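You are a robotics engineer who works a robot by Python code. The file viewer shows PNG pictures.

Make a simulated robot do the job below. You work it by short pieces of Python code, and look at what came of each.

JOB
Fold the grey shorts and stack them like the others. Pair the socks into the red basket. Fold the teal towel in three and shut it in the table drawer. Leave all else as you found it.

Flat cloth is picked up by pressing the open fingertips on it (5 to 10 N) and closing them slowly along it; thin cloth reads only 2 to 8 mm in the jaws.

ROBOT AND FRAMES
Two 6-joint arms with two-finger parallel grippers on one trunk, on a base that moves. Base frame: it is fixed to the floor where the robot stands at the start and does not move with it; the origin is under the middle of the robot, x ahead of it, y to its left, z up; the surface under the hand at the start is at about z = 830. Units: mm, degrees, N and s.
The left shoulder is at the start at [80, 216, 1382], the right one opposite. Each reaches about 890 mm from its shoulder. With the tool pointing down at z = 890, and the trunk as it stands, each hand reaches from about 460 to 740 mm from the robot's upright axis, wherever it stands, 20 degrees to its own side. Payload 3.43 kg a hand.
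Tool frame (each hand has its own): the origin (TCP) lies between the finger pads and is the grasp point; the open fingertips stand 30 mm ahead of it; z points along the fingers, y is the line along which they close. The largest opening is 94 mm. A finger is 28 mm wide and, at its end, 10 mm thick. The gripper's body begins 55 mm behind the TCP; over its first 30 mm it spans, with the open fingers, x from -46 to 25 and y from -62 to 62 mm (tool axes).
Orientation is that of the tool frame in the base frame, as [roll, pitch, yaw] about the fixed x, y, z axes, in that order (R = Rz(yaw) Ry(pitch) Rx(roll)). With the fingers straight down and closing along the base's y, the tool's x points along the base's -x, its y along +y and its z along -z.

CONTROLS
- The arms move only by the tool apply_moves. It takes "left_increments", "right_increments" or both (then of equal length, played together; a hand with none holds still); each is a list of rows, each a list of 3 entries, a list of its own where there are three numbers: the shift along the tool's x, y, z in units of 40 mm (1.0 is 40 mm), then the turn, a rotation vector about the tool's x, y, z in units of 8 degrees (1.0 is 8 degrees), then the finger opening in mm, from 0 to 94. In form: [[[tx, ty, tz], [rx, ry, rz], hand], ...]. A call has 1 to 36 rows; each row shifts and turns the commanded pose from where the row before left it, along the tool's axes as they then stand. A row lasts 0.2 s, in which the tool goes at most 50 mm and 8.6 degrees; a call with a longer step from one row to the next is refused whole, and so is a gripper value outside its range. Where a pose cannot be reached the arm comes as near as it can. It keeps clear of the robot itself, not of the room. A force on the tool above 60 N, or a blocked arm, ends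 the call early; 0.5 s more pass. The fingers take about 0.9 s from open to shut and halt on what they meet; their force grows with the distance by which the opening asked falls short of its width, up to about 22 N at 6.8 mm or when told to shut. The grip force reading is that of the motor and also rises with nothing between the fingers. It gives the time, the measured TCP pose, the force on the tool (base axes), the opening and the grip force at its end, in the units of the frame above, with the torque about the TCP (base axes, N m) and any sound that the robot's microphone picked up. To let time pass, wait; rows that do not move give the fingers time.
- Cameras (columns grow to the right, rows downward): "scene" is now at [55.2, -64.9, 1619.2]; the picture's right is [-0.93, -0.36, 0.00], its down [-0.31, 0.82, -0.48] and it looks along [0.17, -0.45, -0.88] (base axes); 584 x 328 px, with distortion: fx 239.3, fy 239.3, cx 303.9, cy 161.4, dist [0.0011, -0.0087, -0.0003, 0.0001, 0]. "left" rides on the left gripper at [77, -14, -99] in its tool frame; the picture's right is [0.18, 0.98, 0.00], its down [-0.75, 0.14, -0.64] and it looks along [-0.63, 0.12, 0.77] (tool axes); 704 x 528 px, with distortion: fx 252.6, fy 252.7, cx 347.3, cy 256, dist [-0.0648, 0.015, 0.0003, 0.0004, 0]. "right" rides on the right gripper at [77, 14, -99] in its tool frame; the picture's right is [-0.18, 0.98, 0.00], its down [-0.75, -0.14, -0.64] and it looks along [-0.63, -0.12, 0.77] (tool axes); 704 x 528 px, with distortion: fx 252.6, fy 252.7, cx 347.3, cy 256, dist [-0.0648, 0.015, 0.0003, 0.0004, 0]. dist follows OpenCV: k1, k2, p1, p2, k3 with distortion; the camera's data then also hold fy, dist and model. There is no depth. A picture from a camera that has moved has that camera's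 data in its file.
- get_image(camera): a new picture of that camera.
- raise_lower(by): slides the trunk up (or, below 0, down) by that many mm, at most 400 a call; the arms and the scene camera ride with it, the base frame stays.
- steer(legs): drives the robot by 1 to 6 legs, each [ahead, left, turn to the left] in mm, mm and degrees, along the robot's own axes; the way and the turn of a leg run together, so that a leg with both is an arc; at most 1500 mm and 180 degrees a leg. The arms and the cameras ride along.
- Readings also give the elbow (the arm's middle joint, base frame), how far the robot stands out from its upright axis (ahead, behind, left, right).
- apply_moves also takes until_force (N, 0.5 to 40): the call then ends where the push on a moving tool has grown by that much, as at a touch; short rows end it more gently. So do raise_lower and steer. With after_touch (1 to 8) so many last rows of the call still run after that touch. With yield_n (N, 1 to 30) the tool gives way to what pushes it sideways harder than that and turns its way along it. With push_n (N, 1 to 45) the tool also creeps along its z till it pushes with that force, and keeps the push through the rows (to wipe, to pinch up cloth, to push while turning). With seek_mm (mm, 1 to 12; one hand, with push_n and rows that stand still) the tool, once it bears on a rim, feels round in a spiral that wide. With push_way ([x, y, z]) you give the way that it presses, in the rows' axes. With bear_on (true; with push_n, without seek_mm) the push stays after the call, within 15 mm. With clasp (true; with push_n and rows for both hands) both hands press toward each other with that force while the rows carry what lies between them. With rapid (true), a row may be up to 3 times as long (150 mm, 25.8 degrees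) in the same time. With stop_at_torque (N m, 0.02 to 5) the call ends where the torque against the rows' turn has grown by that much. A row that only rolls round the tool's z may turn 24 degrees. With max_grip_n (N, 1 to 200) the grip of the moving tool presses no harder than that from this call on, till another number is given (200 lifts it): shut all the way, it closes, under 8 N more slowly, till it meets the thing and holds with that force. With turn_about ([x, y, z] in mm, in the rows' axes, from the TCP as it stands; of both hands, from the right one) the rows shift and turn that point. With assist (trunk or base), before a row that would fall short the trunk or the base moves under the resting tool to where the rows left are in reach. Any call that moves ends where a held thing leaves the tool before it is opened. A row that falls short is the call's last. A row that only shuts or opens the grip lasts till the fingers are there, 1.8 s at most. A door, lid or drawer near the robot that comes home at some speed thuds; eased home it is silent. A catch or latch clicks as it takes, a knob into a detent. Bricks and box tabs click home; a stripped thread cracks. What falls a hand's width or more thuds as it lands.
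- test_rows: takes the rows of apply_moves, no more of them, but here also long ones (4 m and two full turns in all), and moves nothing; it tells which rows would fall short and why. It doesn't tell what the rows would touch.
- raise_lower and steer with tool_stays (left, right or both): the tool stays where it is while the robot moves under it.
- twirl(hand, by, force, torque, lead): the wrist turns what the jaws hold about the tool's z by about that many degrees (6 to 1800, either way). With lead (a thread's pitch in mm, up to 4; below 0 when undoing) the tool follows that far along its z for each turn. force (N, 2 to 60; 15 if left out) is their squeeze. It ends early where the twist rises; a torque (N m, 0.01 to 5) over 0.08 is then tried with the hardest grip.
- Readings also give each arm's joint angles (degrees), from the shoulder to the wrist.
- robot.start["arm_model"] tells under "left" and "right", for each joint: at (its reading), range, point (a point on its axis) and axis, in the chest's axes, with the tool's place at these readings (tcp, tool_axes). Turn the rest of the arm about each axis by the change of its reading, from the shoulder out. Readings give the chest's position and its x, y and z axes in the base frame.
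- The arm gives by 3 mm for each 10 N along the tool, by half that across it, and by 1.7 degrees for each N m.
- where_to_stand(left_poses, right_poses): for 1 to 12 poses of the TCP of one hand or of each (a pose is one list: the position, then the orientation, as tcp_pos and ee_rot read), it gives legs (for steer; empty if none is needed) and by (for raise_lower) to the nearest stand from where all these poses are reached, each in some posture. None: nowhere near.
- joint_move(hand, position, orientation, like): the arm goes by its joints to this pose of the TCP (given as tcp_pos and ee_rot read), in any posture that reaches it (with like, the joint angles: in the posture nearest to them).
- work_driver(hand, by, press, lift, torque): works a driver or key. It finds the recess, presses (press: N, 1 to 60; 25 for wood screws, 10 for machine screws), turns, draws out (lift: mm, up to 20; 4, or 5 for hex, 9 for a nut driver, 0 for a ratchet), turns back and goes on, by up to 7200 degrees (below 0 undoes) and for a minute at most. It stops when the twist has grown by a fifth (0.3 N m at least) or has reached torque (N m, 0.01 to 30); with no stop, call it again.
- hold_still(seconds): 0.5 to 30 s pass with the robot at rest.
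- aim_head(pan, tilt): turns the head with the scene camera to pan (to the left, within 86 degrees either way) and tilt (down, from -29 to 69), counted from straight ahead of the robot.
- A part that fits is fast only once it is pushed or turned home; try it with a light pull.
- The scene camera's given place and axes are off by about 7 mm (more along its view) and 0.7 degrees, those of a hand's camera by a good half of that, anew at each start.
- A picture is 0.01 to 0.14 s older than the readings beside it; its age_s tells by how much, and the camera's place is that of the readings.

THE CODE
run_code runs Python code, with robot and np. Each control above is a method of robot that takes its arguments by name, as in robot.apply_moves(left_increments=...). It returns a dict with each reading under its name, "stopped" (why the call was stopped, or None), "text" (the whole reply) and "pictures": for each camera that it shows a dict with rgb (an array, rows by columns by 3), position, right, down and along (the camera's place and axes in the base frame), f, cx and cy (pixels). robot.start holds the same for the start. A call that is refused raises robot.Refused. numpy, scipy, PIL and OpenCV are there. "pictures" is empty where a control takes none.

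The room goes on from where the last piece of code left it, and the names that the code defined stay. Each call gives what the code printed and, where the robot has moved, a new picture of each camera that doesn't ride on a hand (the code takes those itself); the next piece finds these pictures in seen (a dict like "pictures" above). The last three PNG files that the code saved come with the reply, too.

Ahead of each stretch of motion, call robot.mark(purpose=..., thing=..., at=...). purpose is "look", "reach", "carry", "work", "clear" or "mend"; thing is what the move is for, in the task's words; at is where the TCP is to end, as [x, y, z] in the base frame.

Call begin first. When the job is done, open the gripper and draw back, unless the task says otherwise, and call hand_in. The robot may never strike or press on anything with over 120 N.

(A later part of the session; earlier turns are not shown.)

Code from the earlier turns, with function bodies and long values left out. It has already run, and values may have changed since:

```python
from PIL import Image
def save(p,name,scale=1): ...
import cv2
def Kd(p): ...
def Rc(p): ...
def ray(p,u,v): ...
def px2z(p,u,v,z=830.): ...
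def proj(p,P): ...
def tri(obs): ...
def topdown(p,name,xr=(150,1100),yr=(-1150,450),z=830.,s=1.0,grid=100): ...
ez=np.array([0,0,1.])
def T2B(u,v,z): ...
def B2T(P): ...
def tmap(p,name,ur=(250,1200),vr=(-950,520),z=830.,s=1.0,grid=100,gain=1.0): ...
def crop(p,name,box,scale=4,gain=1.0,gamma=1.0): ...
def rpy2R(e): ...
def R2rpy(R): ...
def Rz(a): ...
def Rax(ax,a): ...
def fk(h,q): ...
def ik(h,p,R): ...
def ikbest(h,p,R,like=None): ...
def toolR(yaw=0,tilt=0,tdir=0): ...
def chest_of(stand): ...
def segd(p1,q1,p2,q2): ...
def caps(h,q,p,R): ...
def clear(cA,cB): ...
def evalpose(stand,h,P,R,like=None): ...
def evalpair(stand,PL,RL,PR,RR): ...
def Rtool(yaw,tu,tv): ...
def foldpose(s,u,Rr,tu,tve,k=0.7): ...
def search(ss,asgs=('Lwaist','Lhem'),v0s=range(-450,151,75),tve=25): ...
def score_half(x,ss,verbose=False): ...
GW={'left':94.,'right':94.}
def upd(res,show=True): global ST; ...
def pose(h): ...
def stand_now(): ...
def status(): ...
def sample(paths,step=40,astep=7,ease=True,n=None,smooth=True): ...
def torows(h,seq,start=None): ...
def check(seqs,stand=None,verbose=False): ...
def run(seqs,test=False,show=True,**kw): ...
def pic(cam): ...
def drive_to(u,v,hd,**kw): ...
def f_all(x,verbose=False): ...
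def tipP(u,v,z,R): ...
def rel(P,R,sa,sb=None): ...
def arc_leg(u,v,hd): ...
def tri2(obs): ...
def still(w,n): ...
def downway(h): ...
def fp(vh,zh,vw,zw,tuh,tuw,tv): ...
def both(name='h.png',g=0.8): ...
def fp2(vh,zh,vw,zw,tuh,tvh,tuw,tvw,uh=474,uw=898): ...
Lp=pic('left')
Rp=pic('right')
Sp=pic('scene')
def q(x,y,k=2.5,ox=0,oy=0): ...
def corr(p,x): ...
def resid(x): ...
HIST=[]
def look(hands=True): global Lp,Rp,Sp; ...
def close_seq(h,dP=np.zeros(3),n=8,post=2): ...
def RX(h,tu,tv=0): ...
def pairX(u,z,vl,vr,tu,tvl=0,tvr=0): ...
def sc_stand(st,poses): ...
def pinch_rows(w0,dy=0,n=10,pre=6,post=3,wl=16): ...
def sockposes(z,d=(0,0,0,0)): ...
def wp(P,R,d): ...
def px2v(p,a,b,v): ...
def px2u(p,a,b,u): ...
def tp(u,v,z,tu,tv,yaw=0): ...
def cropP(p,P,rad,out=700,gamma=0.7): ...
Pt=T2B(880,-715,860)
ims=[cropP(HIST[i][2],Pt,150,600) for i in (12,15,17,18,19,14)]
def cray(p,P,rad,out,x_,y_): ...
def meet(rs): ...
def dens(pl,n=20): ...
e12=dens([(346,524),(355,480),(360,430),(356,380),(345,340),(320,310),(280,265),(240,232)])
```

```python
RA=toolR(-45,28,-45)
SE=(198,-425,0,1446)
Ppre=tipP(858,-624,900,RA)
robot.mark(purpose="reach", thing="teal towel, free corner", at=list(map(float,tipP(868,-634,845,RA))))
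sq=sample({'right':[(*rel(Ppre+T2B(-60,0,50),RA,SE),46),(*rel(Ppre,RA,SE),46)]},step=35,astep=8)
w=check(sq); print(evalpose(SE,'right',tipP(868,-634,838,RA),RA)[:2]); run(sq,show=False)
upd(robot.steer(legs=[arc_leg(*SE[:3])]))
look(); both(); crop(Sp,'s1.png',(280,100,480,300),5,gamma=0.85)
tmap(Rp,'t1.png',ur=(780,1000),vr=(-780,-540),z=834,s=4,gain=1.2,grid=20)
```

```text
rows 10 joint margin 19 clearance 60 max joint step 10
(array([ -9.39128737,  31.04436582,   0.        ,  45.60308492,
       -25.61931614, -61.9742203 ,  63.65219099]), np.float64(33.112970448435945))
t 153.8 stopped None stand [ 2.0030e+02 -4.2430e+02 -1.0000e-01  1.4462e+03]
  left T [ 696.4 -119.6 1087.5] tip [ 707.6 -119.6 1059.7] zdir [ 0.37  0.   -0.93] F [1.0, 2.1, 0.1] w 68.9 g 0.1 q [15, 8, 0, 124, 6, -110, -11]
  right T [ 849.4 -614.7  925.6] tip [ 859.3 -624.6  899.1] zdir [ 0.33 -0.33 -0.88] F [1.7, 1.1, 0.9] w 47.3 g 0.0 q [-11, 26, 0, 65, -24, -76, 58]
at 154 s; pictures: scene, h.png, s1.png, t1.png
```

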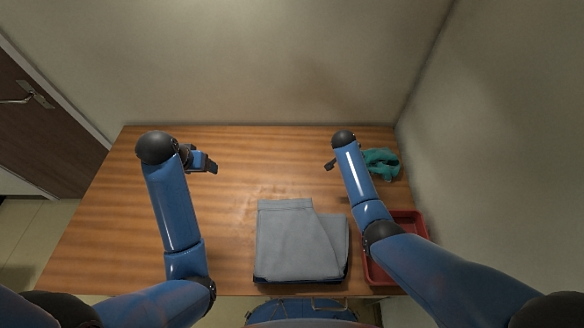

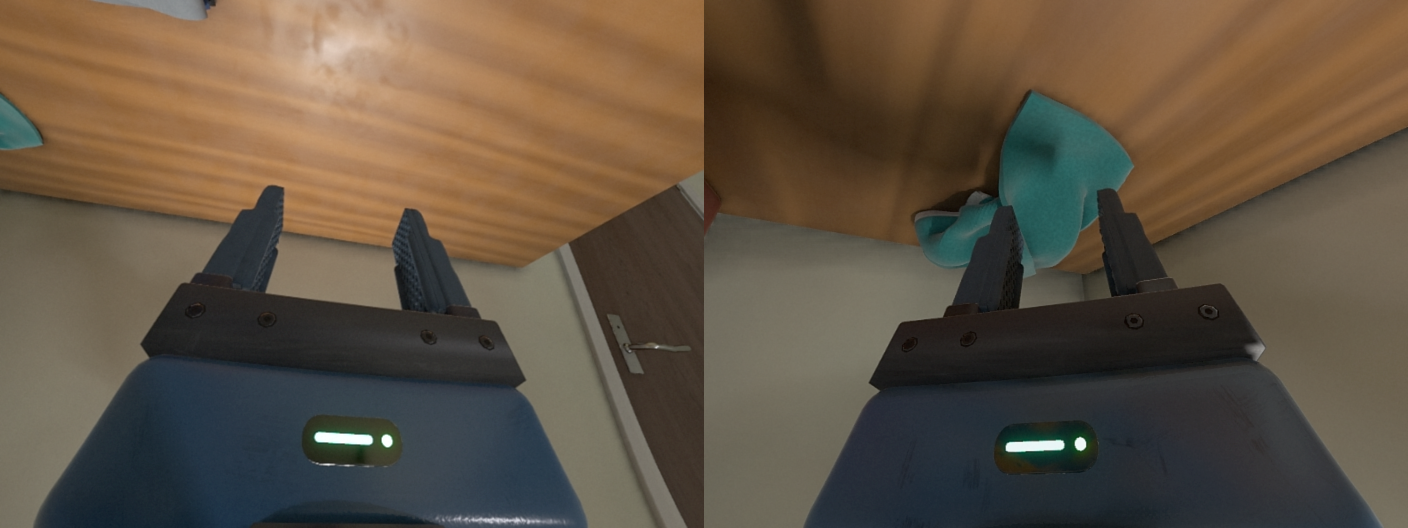

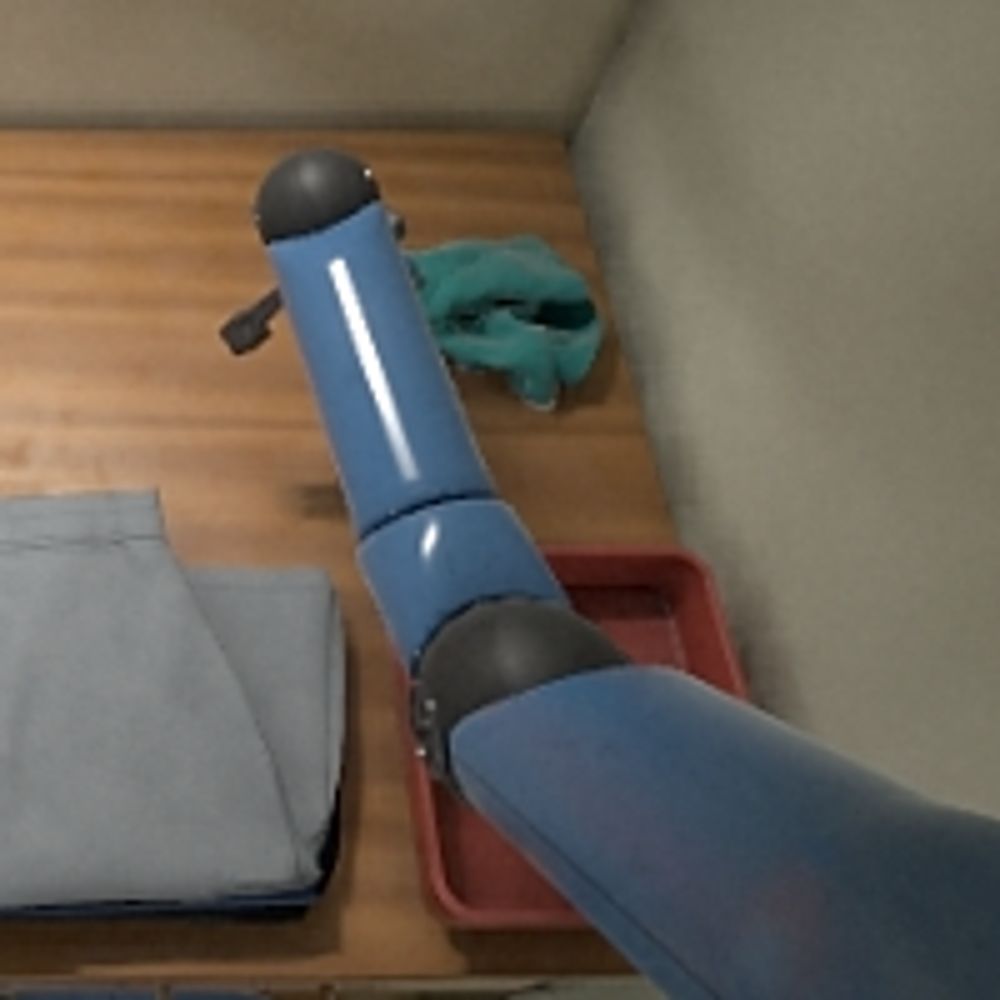

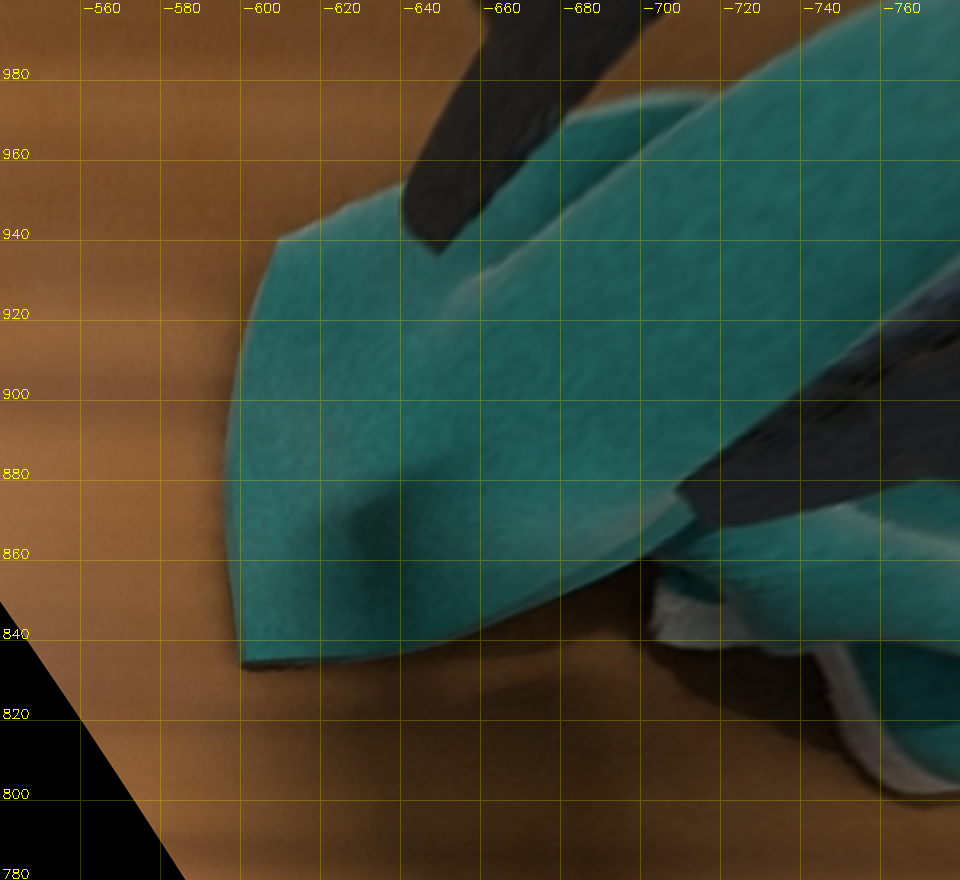

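```python
sq=sample({'right':[(tipP(865,-630,845,RA),RA,42)]},step=20)
run(sq,show=False)
robot.mark(purpose="work", thing="teal towel, pinch the corner", at=list(map(float,tipP(865,-630,839,RA))))
res=upd(robot.apply_moves(right_increments=pinch_rows(42,0,n=4,pre=5,post=1,wl=18),push_n=7,push_way=downway('right')))
GW['right']=0
look(); both()
```

```text
t 159.4 stopped None stand [ 1.9790e+02 -4.2420e+02 -1.0000e-01  1.4463e+03]
  left T [ 694.4 -119.4 1088.3] tip [ 705.6 -119.3 1060.5] zdir [ 0.37  0.   -0.93] F [1.6, 1.4, 0.4] w 68.9 g 0.0 q [15, 8, 0, 124, 6, -110, -11]
  right T [ 855.2 -619.4  866.4] tip [ 865.4 -629.4  840. ] zdir [ 0.34 -0.33 -0.88] F [0.3, 2.0, 6.8] w 4.2 g 16.2 q [-10, 30, 0, 48, -26, -63, 64]
   ["right joints allow a turn about the tool's z of: [100.0, -230.0]"]
at 159 s; pictures: scene, h.png
```

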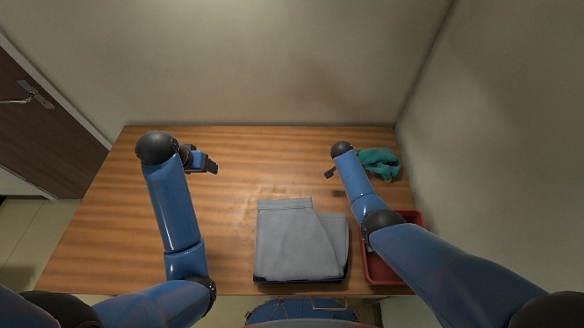

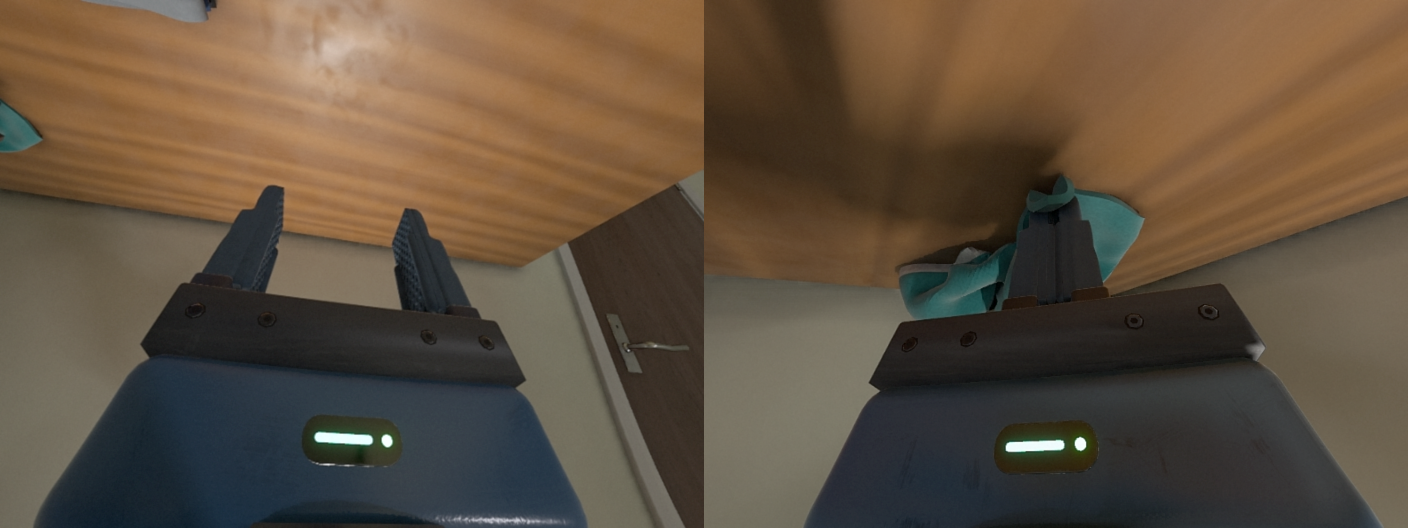

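```python
def tq(u,v,z,yaw,tilt): R=toolR(yaw,tilt,yaw); return tipP(u,v,z,R),R
pts=[tq(870,-635,960,-40,32),tq(870,-600,1130,-20,48),tq(860,-500,1345,0,68)]
robot.mark(purpose="carry", thing="teal towel, lift by the corner", at=list(map(float,pts[-1][0]+58*ez)))
sq=sample({'right':[(P,R,0) for P,R in pts]},step=32)
w=check(sq)
if w[0]>0 and w[1]>5:
    run(sq,show=False); upd(robot.raise_lower(by=58))
look(); both(); crop(Sp,'s1.png',(180,30,480,300),3.5,gamma=0.85)
```

```text
rows 18 joint margin 24 clearance 96 max joint step 8
t 165.0 stopped None stand [ 1.9880e+02 -4.2460e+02 -1.0000e-01  1.5041e+03]
  left T [ 695.1 -119.7 1145.5] tip [ 706.3 -119.6 1117.7] zdir [ 0.37  0.   -0.93] F [1.2, 0.7, -1.1] w 68.9 g 0.1 q [15, 8, 0, 124, 6, -110, -12]
  right T [ 834.6 -502.2 1410. ] tip [ 862.3 -502.1 1398.6] zdir [ 0.93  0.   -0.38] F [0.4, 1.8, -1.6] w 3.9 g 15.6 q [-21, 32, 0, 123, -19, -89, 9]
at 167 s; pictures: scene, h.png, s1.png
```

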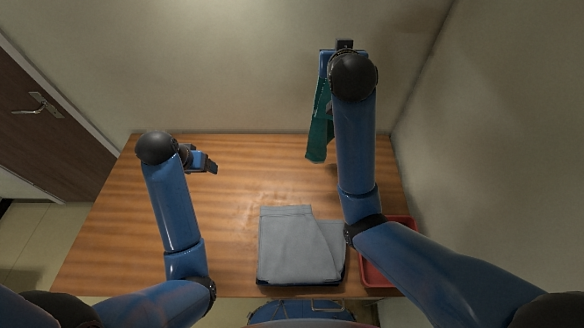

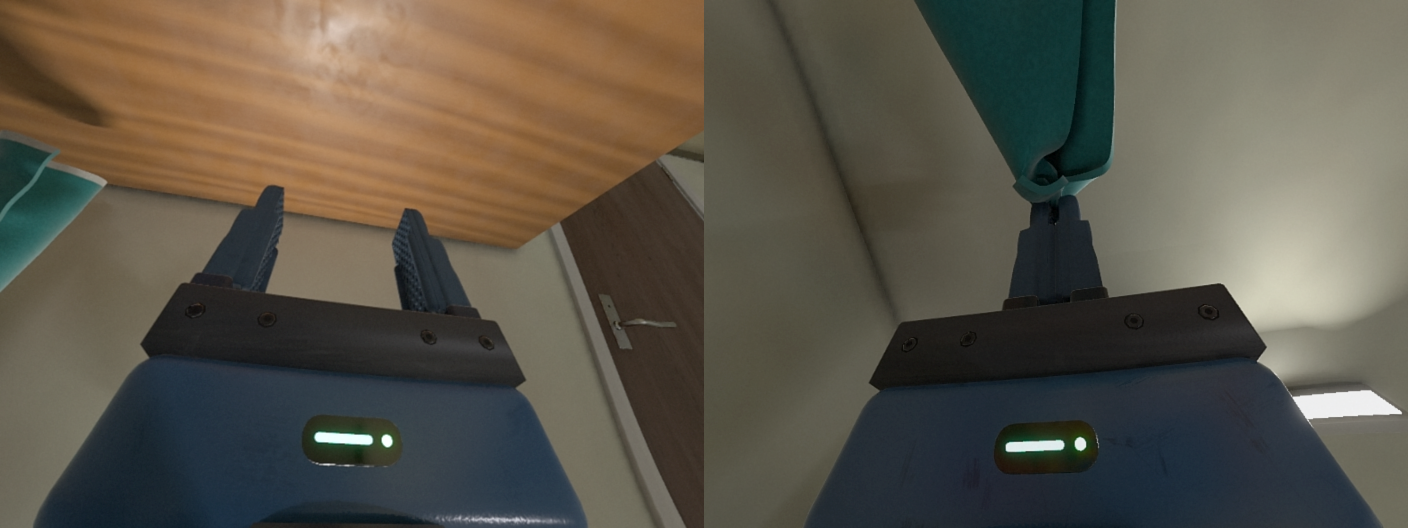

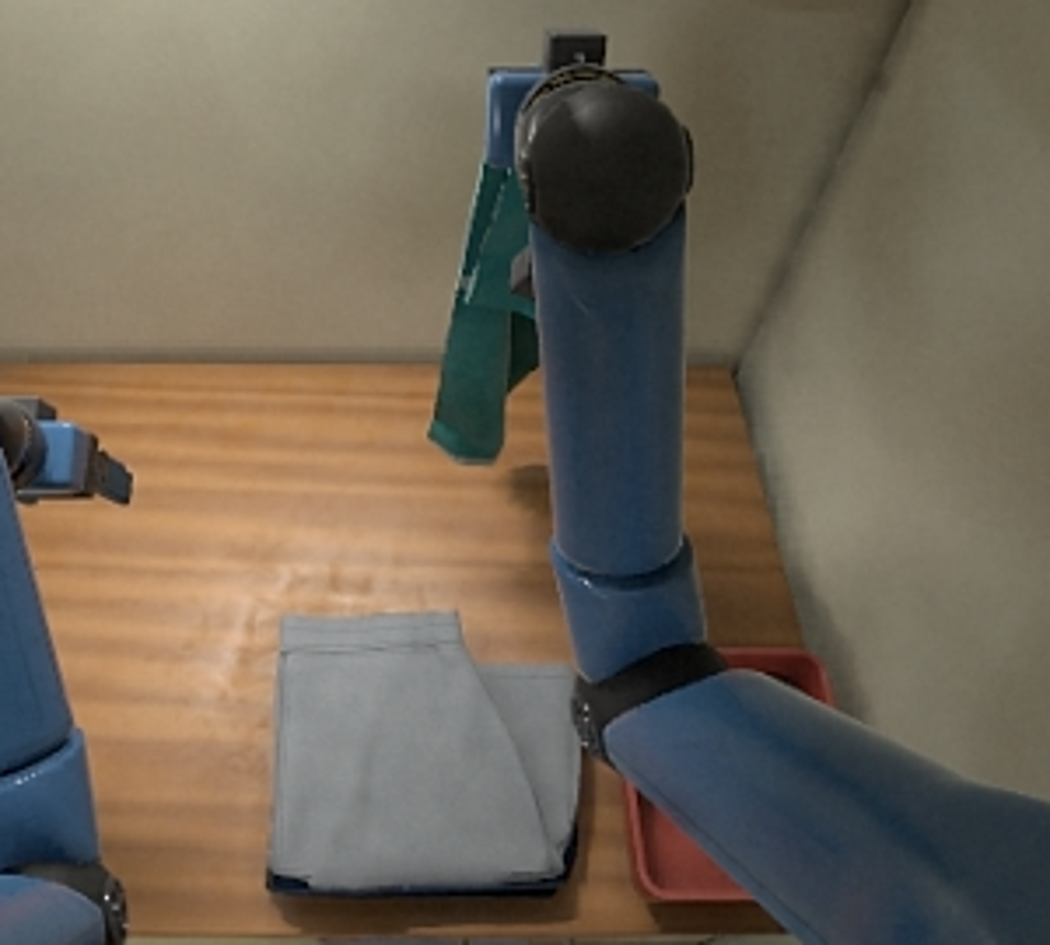

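```python
print('bottom',px2u(Sp,*q(470,462,3.5,180,30),850).round(),'mid corner',px2u(Sp,*q(466,305,3.5,180,30),820).round())
print(px2v(Lp,106,183,-500).round(),px2v(Lp,58,151,-460).round())
print(tri2([(Lp,58,151),(Sp,*q(430,435,3.5,180,30))]))
SF=(120,60,0,1504)
pr=tq(770,40,1385,25,68); pl=tq(600,250,1150,-50,68)
sq=sample({'right':[(*rel(*pr,SF),0)],'left':[(*rel(*pl,SF),70)]},step=22,astep=6)
w=check(sq,verbose=False); print([B2T(s[-1][0]).round() for s in sq.values()]); print(evalpair(SF,*pl,*pr))
```

```text
bottom [ 850. -467.  959.] mid corner [ 820. -451. 1232.]
[ 951. -500.  939.] [ 837. -460.  987.]
(array([ 824.9, -424.8, 1017.8]), array([15.4, 15.4]))
rows 13 joint margin 6 clearance 38 max joint step 5
[array([ 824., -458., 1396.]), array([ 661., -214., 1161.])]
(np.float64(23.291261162430956), np.float64(38.27407905223748), array([ 28.49409622,  -7.15856425,   0.        , 121.65722897,
        65.31637498, -89.25770652, -63.09513863]), array([-15.53572737,  29.37425226,   0.        , 123.70873884,
         8.79788959, -85.41146921,  -4.28271415]))
at 167 s; pictures: none, as the robot has not moved
```

```python
robot.mark(purpose="carry", thing="teal towel, to the free part of the table", at=list(map(float,pr[0])))
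run(sq,show=False)
upd(robot.steer(legs=[arc_leg(*SF[:3])]))
upd(robot.aim_head(pan=0,tilt=45),False)
upd(robot.hold_still(seconds=1.0),False)
look(); both(g=0.7); crop(Sp,'s1.png',(180,30,480,300),3.5,gamma=0.7)
```

```text
t 175.0 stopped None stand [1.196e+02 5.790e+01 3.000e-01 1.504e+03]
  left T [ 580.9  271.  1161.5] tip [ 598.9  249.8 1150.2] zdir [ 0.6  -0.71 -0.38] F [0.7, -0.1, 1.6] w 68.9 g 0.2 q [28, -7, 0, 122, 65, -89, -63]
  right T [ 744.    28.5 1396.6] tip [ 769.2   40.4 1385.3] zdir [ 0.84  0.39 -0.38] F [-1.6, 0.1, -1.8] w 3.9 g 15.7 q [-16, 30, 0, 124, 9, -86, -5]
at 180 s; pictures: scene, h.png, s1.png
```

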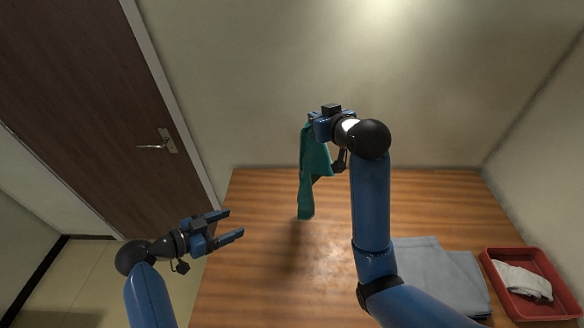

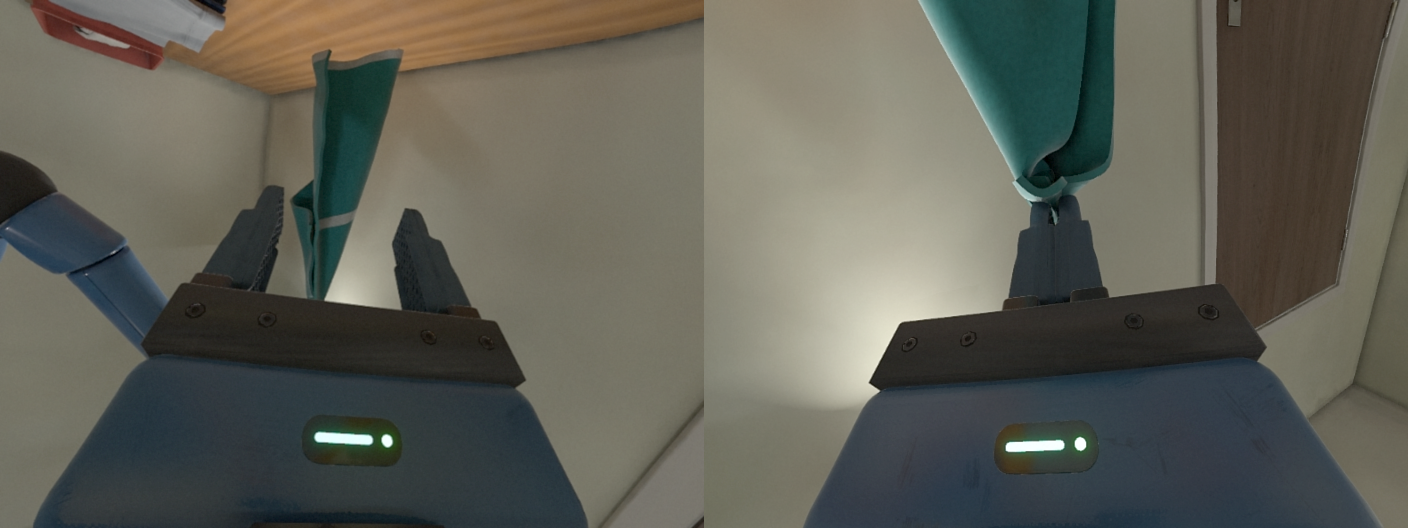

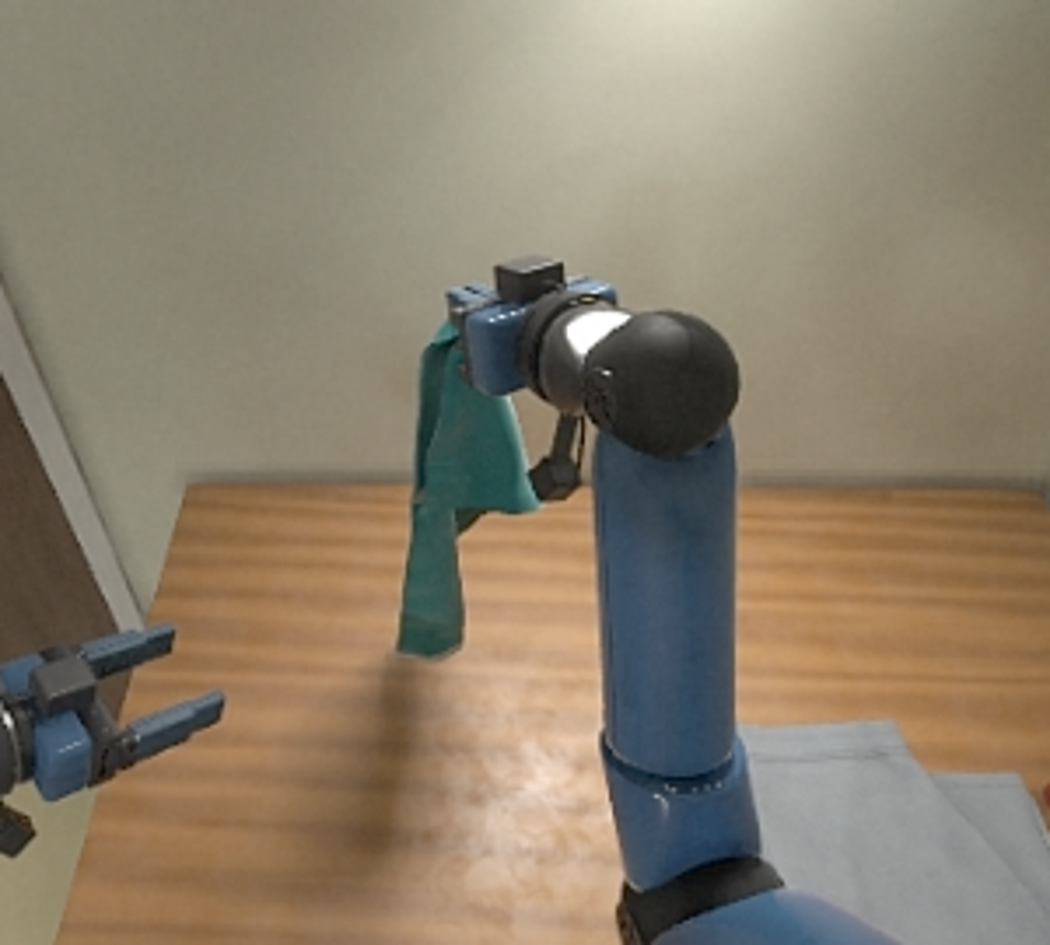

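```python
Ph=T2B(770,40,1140)
def cropR(p,P,rx,ry,s=2.0,gamma=0.6):
    d=np.linalg.norm(P-p['position']); z=(P-p['position'])/d; x=np.cross(z,ez); x/=np.linalg.norm(x); y=np.cross(z,x)
    X,Y=np.meshgrid(np.arange(-rx,rx,1/s),np.arange(-ry,ry,1/s))
    Q=P+X.reshape(-1,1)*x+Y.reshape(-1,1)*y; m=proj(p,Q).astype(np.float32)
    im=cv2.remap(np.asarray(p['rgb']).astype(np.uint8),m[:,0].reshape(X.shape),m[:,1].reshape(X.shape),cv2.INTER_CUBIC)
    return (255*(im/255.)**gamma).astype(np.uint8)
def rayR(p,P,rx,ry,s,x_,y_):
    d=np.linalg.norm(P-p['position']); z=(P-p['position'])/d; x=np.cross(z,ez); x/=np.linalg.norm(x); y=np.cross(z,x)
    w=P+x*(x_/s-rx)+y*(y_/s-ry)-p['position']; return np.array(p['position'],float),w/np.linalg.norm(w)
Image.fromarray(np.hstack([cropR(Lp,Ph,120,240,2.5),cropR(Sp,Ph,120,240,2.5)])).save('c1.png')
print(B2T(Lp['position']),B2T(Sp['position']))
H0=HIST[-2]
Image.fromarray(np.hstack([cropR(H0[1],T2B(862,-502,1100),160,240,2.),cropR(H0[0],T2B(862,-502,1150),120,240,2.)])).save('c2.png')
```

```text
[ 491.42506556  353.69033763 1127.6       ] [ 240.36398406   61.60318155 1753.29771364]
at 180 s; pictures: c1.png, c2.png
```

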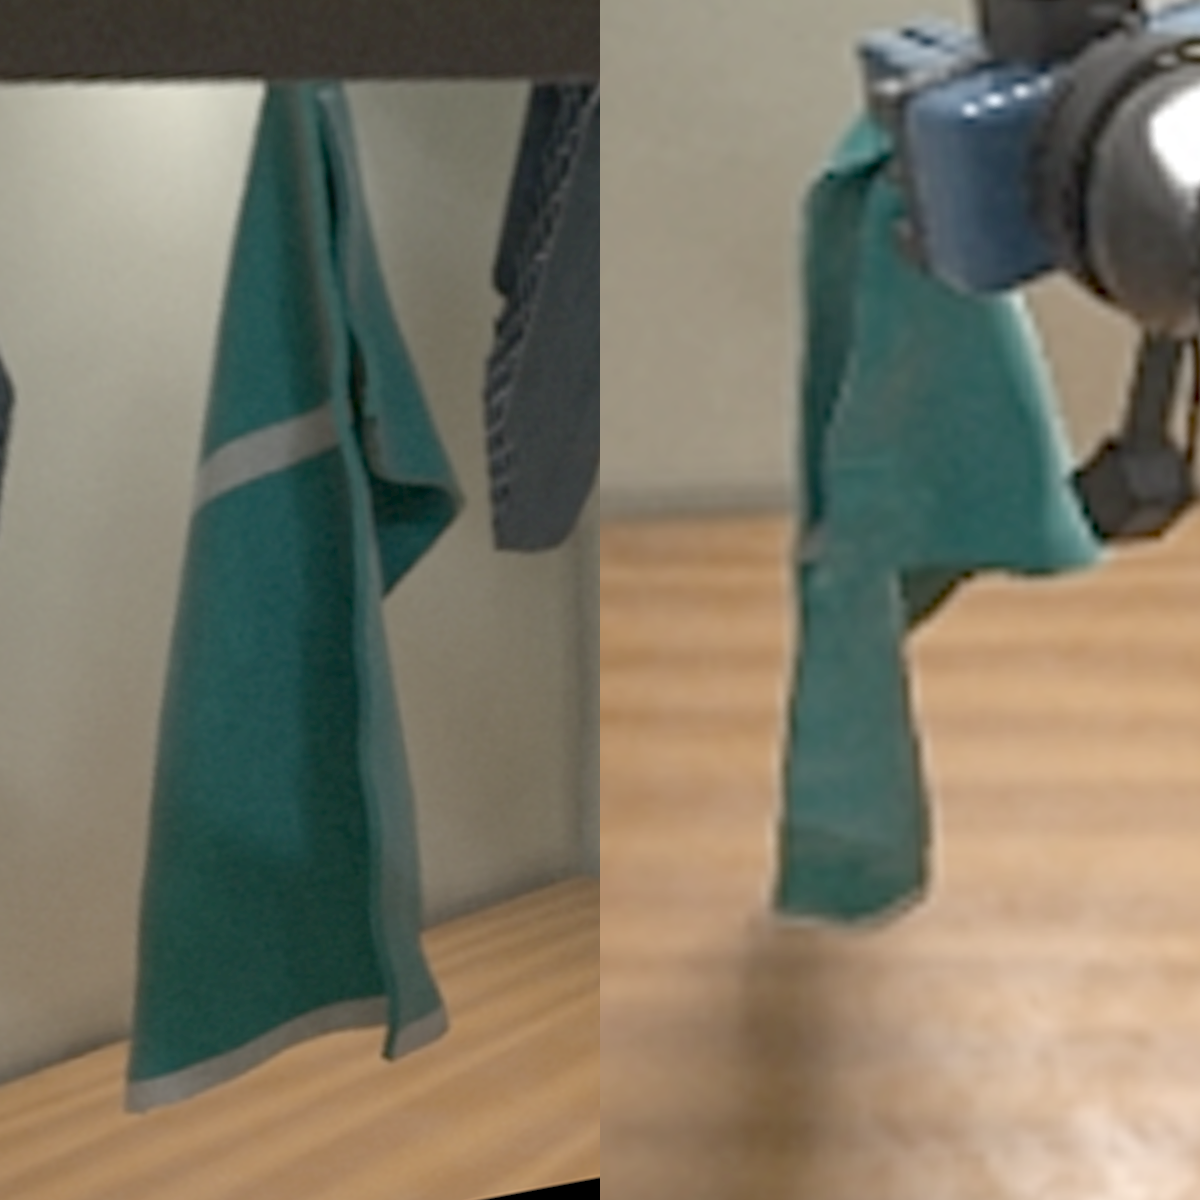

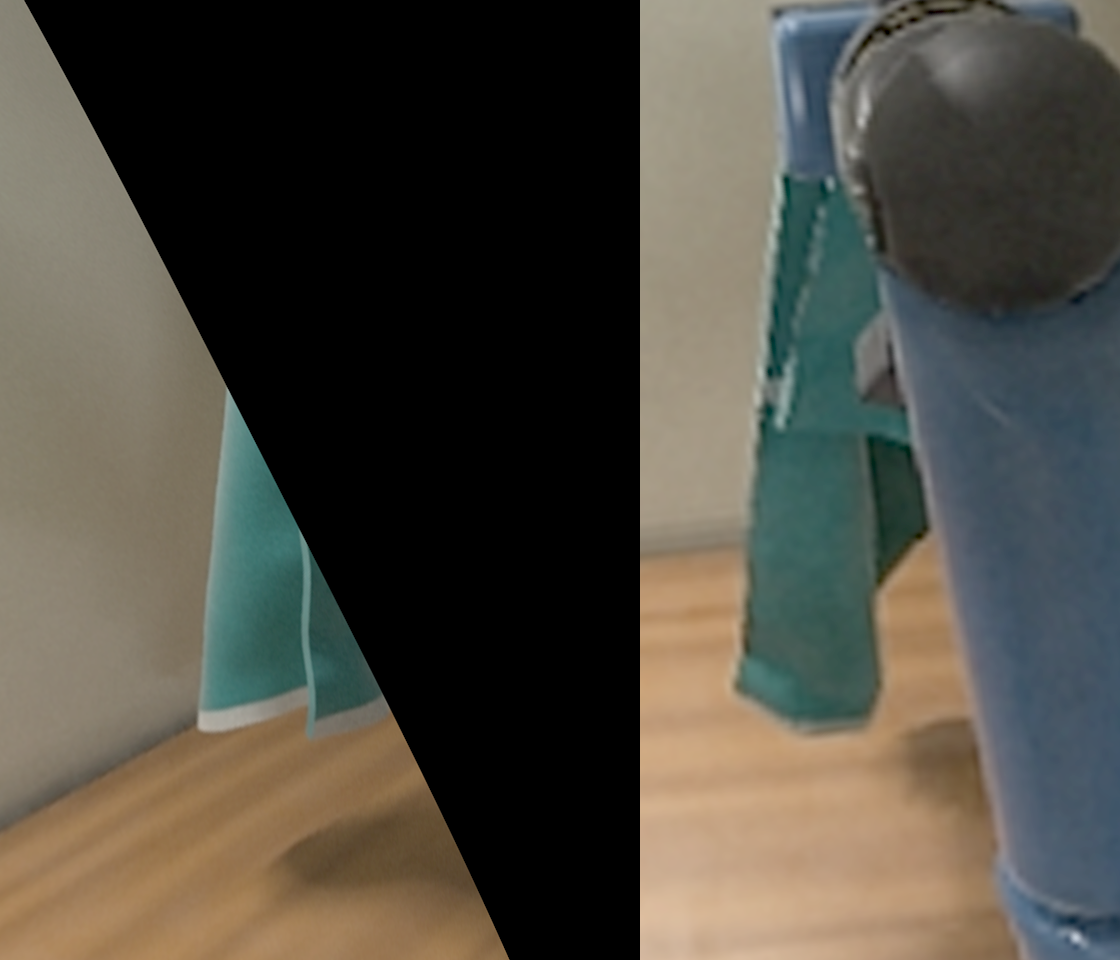

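```python
def m2(a,b):
    X,e=meet([rayR(Lp,Ph,120,240,2.5,*a),rayR(Sp,Ph,120,240,2.5,*b)]); return B2T(X).round(),round(e,1)
print('B',m2((365,468),(222,560)))
print('D',m2((390,1057),(175,912)))
print('fold tip',m2((465,500),(505,558)))
print('hem turn',m2((445,1030),(265,922)), m2((445,1030),(330,890)))
print('stripe on edge',m2((338,425),(205,550)))
Image.fromarray(np.hstack([cropR(Lp,T2B(740,45,1230),60,90,6),cropR(Sp,T2B(740,45,1230),60,90,6)])).save('c1.png')
crop(Rp,'c2.png',(180,0,480,260),3.5,gamma=0.6)
```

```text
B (array([ 732.,   63., 1193.]), np.float64(12.1))
D (array([ 700.,   92., 1001.]), np.float64(12.4))
fold tip (array([ 745.,  -37., 1187.]), np.float64(2.6))
hem turn (array([700.,  55., 997.]), np.float64(8.5)) (array([722.,  25., 984.]), np.float64(10.1))
stripe on edge (array([ 732.,   71., 1205.]), np.float64(7.2))
at 180 s; pictures: c1.png, c2.png
```

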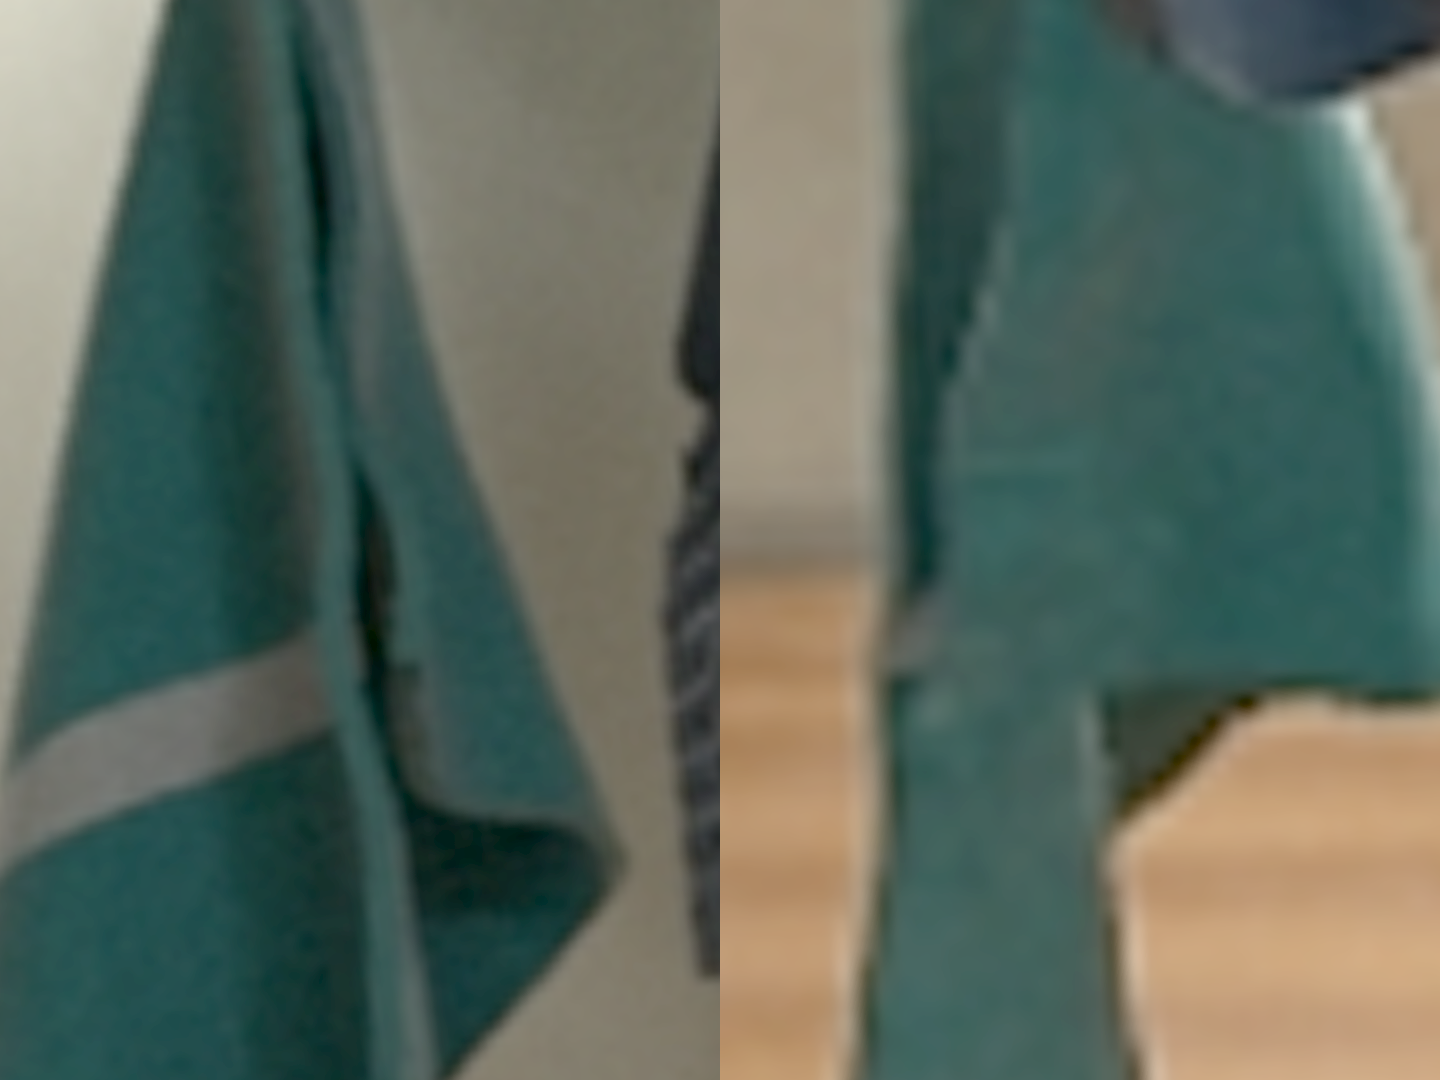

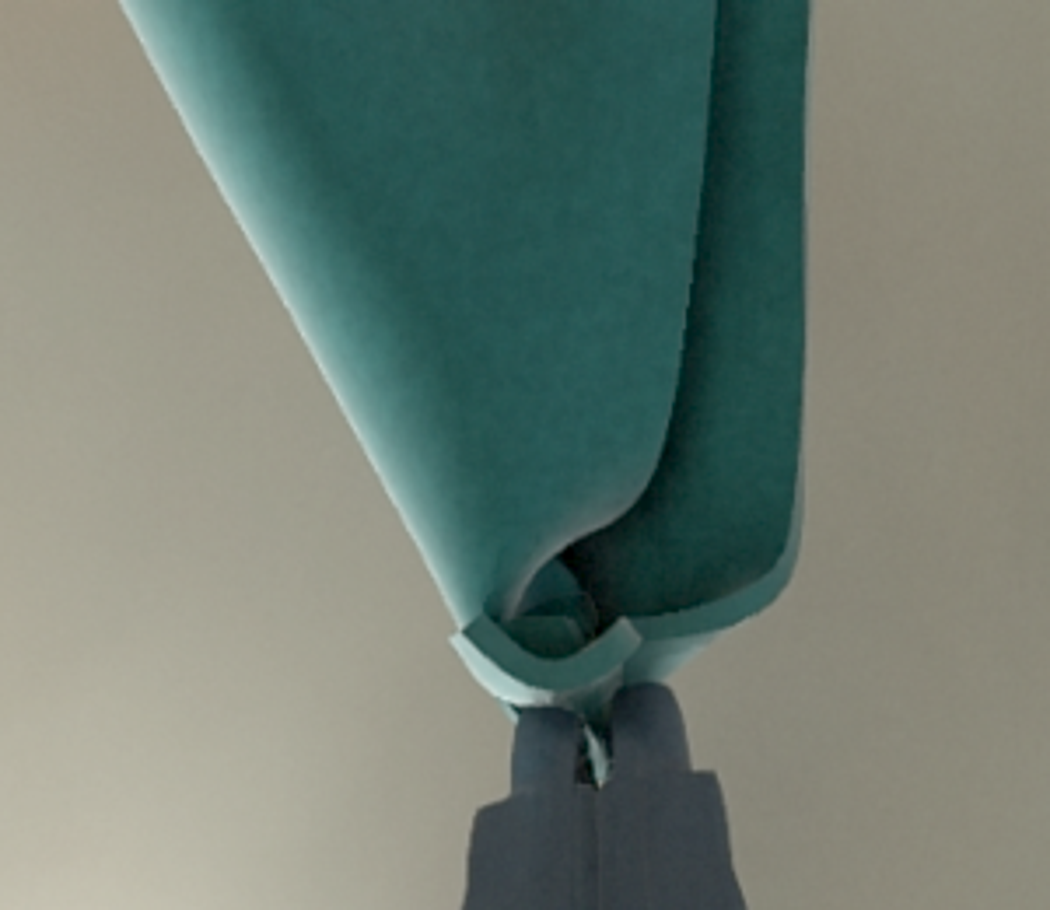

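```python
status()
Lold,Sold=Lp,Sp
look()
Image.fromarray(np.hstack([cropR(Lold,Ph,90,240,2.2),cropR(Lp,Ph,90,240,2.2),cropR(Sold,Ph,90,240,2.2),cropR(Sp,Ph,90,240,2.2)])).save('c1.png')
both(g=0.7)
PL,RL=pose('left')
for s_ in (1,-1): print('left fingertip in scene',proj(Sp,PL+30*RL[:,2]+s_*39*RL[:,1]).round(1))
crop(Sp,'s1.png',(180,170,300,270),8,gamma=0.7)
```

```text
t 177.8 stopped None stand [1.1960e+02 5.6900e+01 3.0000e-01 1.5041e+03]
  left T [ 580.9  270.3 1161.7] tip [ 598.9  249.1 1150.4] zdir [ 0.6  -0.71 -0.38] F [1.5, 0.4, 2.6] w 68.9 g 0.1 q [28, -7, 0, 122, 65, -89, -63]
  right T [ 744.1   27.5 1396.5] tip [ 769.2   39.3 1385.2] zdir [ 0.84  0.39 -0.38] F [-1.5, 0.7, -2.0] w 3.9 g 15.9 q [-16, 30, 0, 124, 9, -86, -5]
left fingertip in scene [[229.4 212.5]]
left fingertip in scene [[243.2 231.3]]
at 183 s; pictures: c1.png, h.png, s1.png
```

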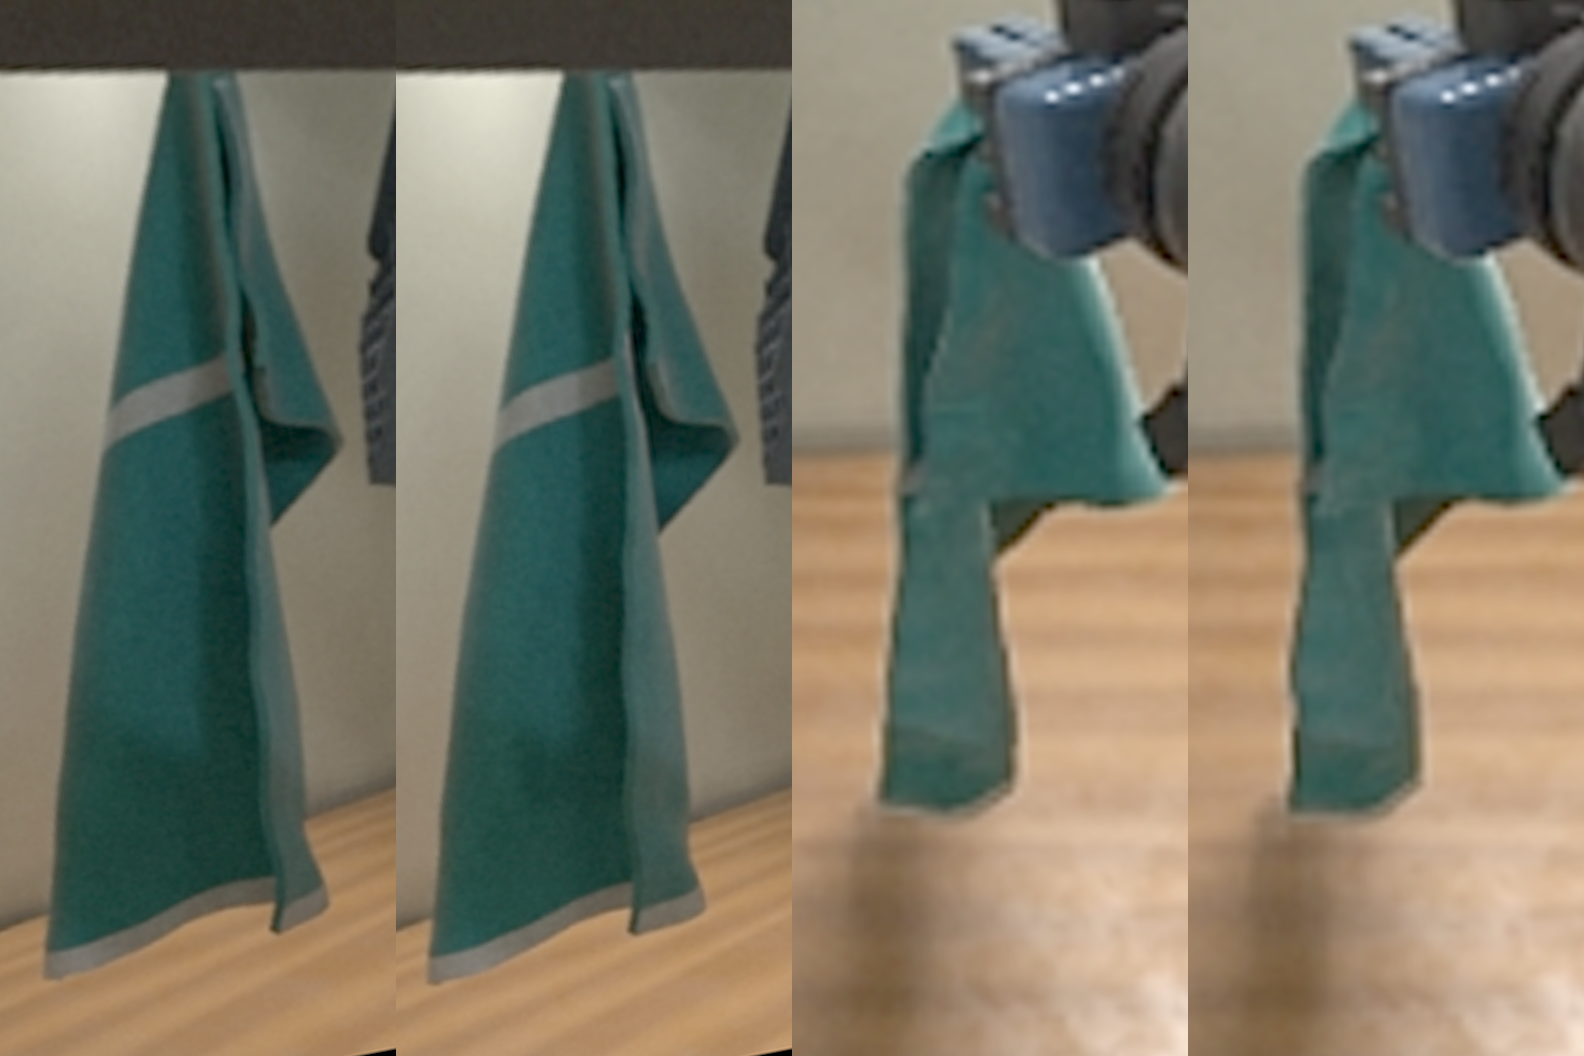

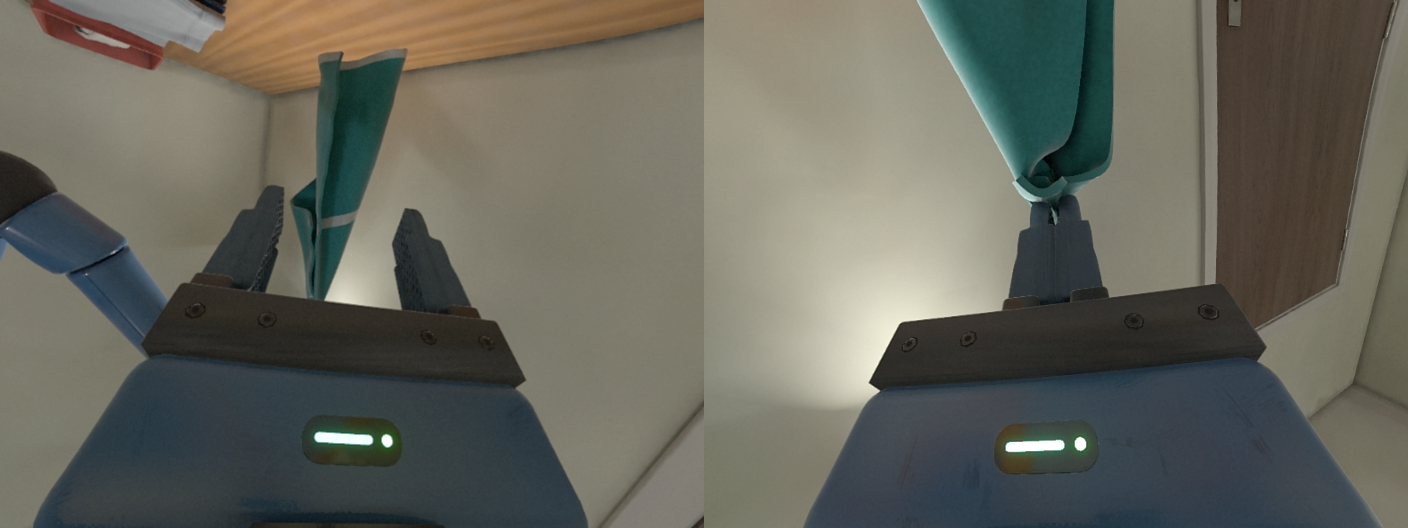

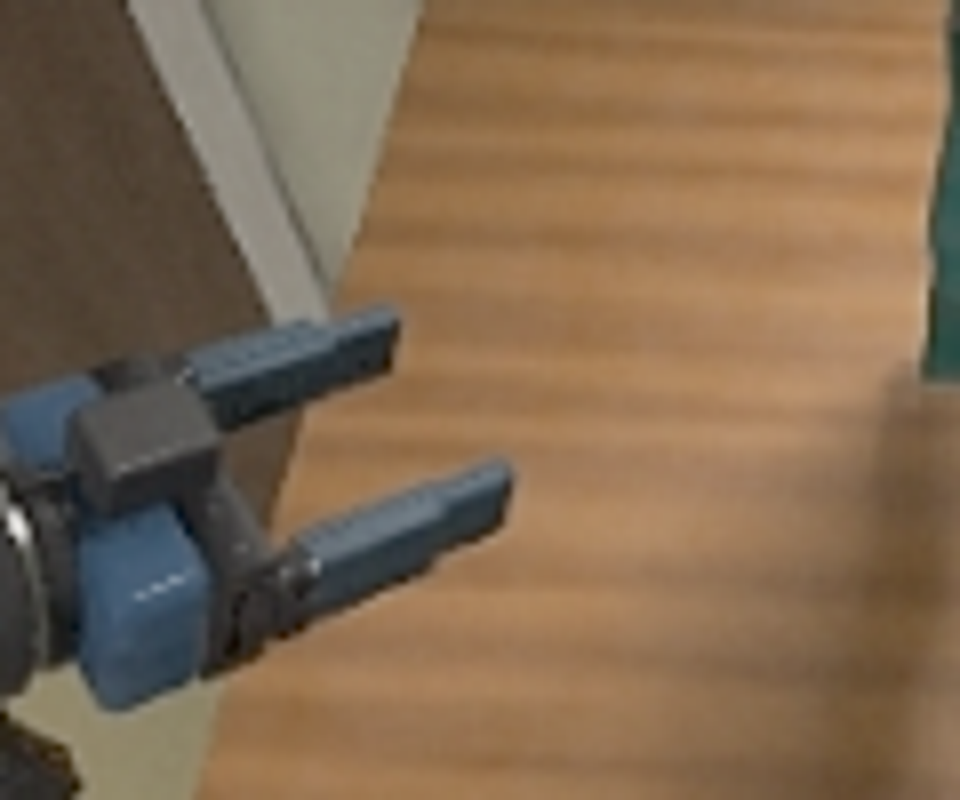

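```python
pl=tq(702,155,1208,-72,85)
robot.mark(purpose="reach", thing="teal towel, second corner", at=list(map(float,tq(728,45,1210,-72,85)[0])))
sq=sample({'left':[(*pl,36)]},step=30,astep=7)
w=check(sq)
if w[0]>0 and w[1]>5: run(sq)
Lfar=Lp
look(); both(g=0.6)
PB=T2B(735,55,1200)
Image.fromarray(np.hstack([cropR(Lp,PB,70,90,5),cropR(Sp,PB,70,90,5)])).save('c1.png')
print(B2T(Lp['position']))
```

```text
rows 7 joint margin 26 clearance 45 max joint step 6
t 185.0 stopped None stand [1.1970e+02 5.6800e+01 3.0000e-01 1.5041e+03]
  left T [ 692.5  182.7 1211.1] tip [ 701.8  154.3 1208.5] zdir [ 0.31 -0.95 -0.09] F [1.2, 0.1, 2.5] w 36.1 g 0.0 q [13, 15, 0, 93, 84, -87, -71]
  right T [ 744.1   27.4 1396.5] tip [ 769.2   39.2 1385.2] zdir [ 0.84  0.39 -0.38] F [-1.9, 1.8, -2.0] w 3.9 g 15.1 q [-16, 30, 0, 124, 9, -86, -5]
   ["left joints allow a turn about the tool's z of: [100.0, -240.0]"]
[ 645.86550433  279.63082863 1142.3       ]
at 186 s; pictures: scene, h.png, c1.png
```

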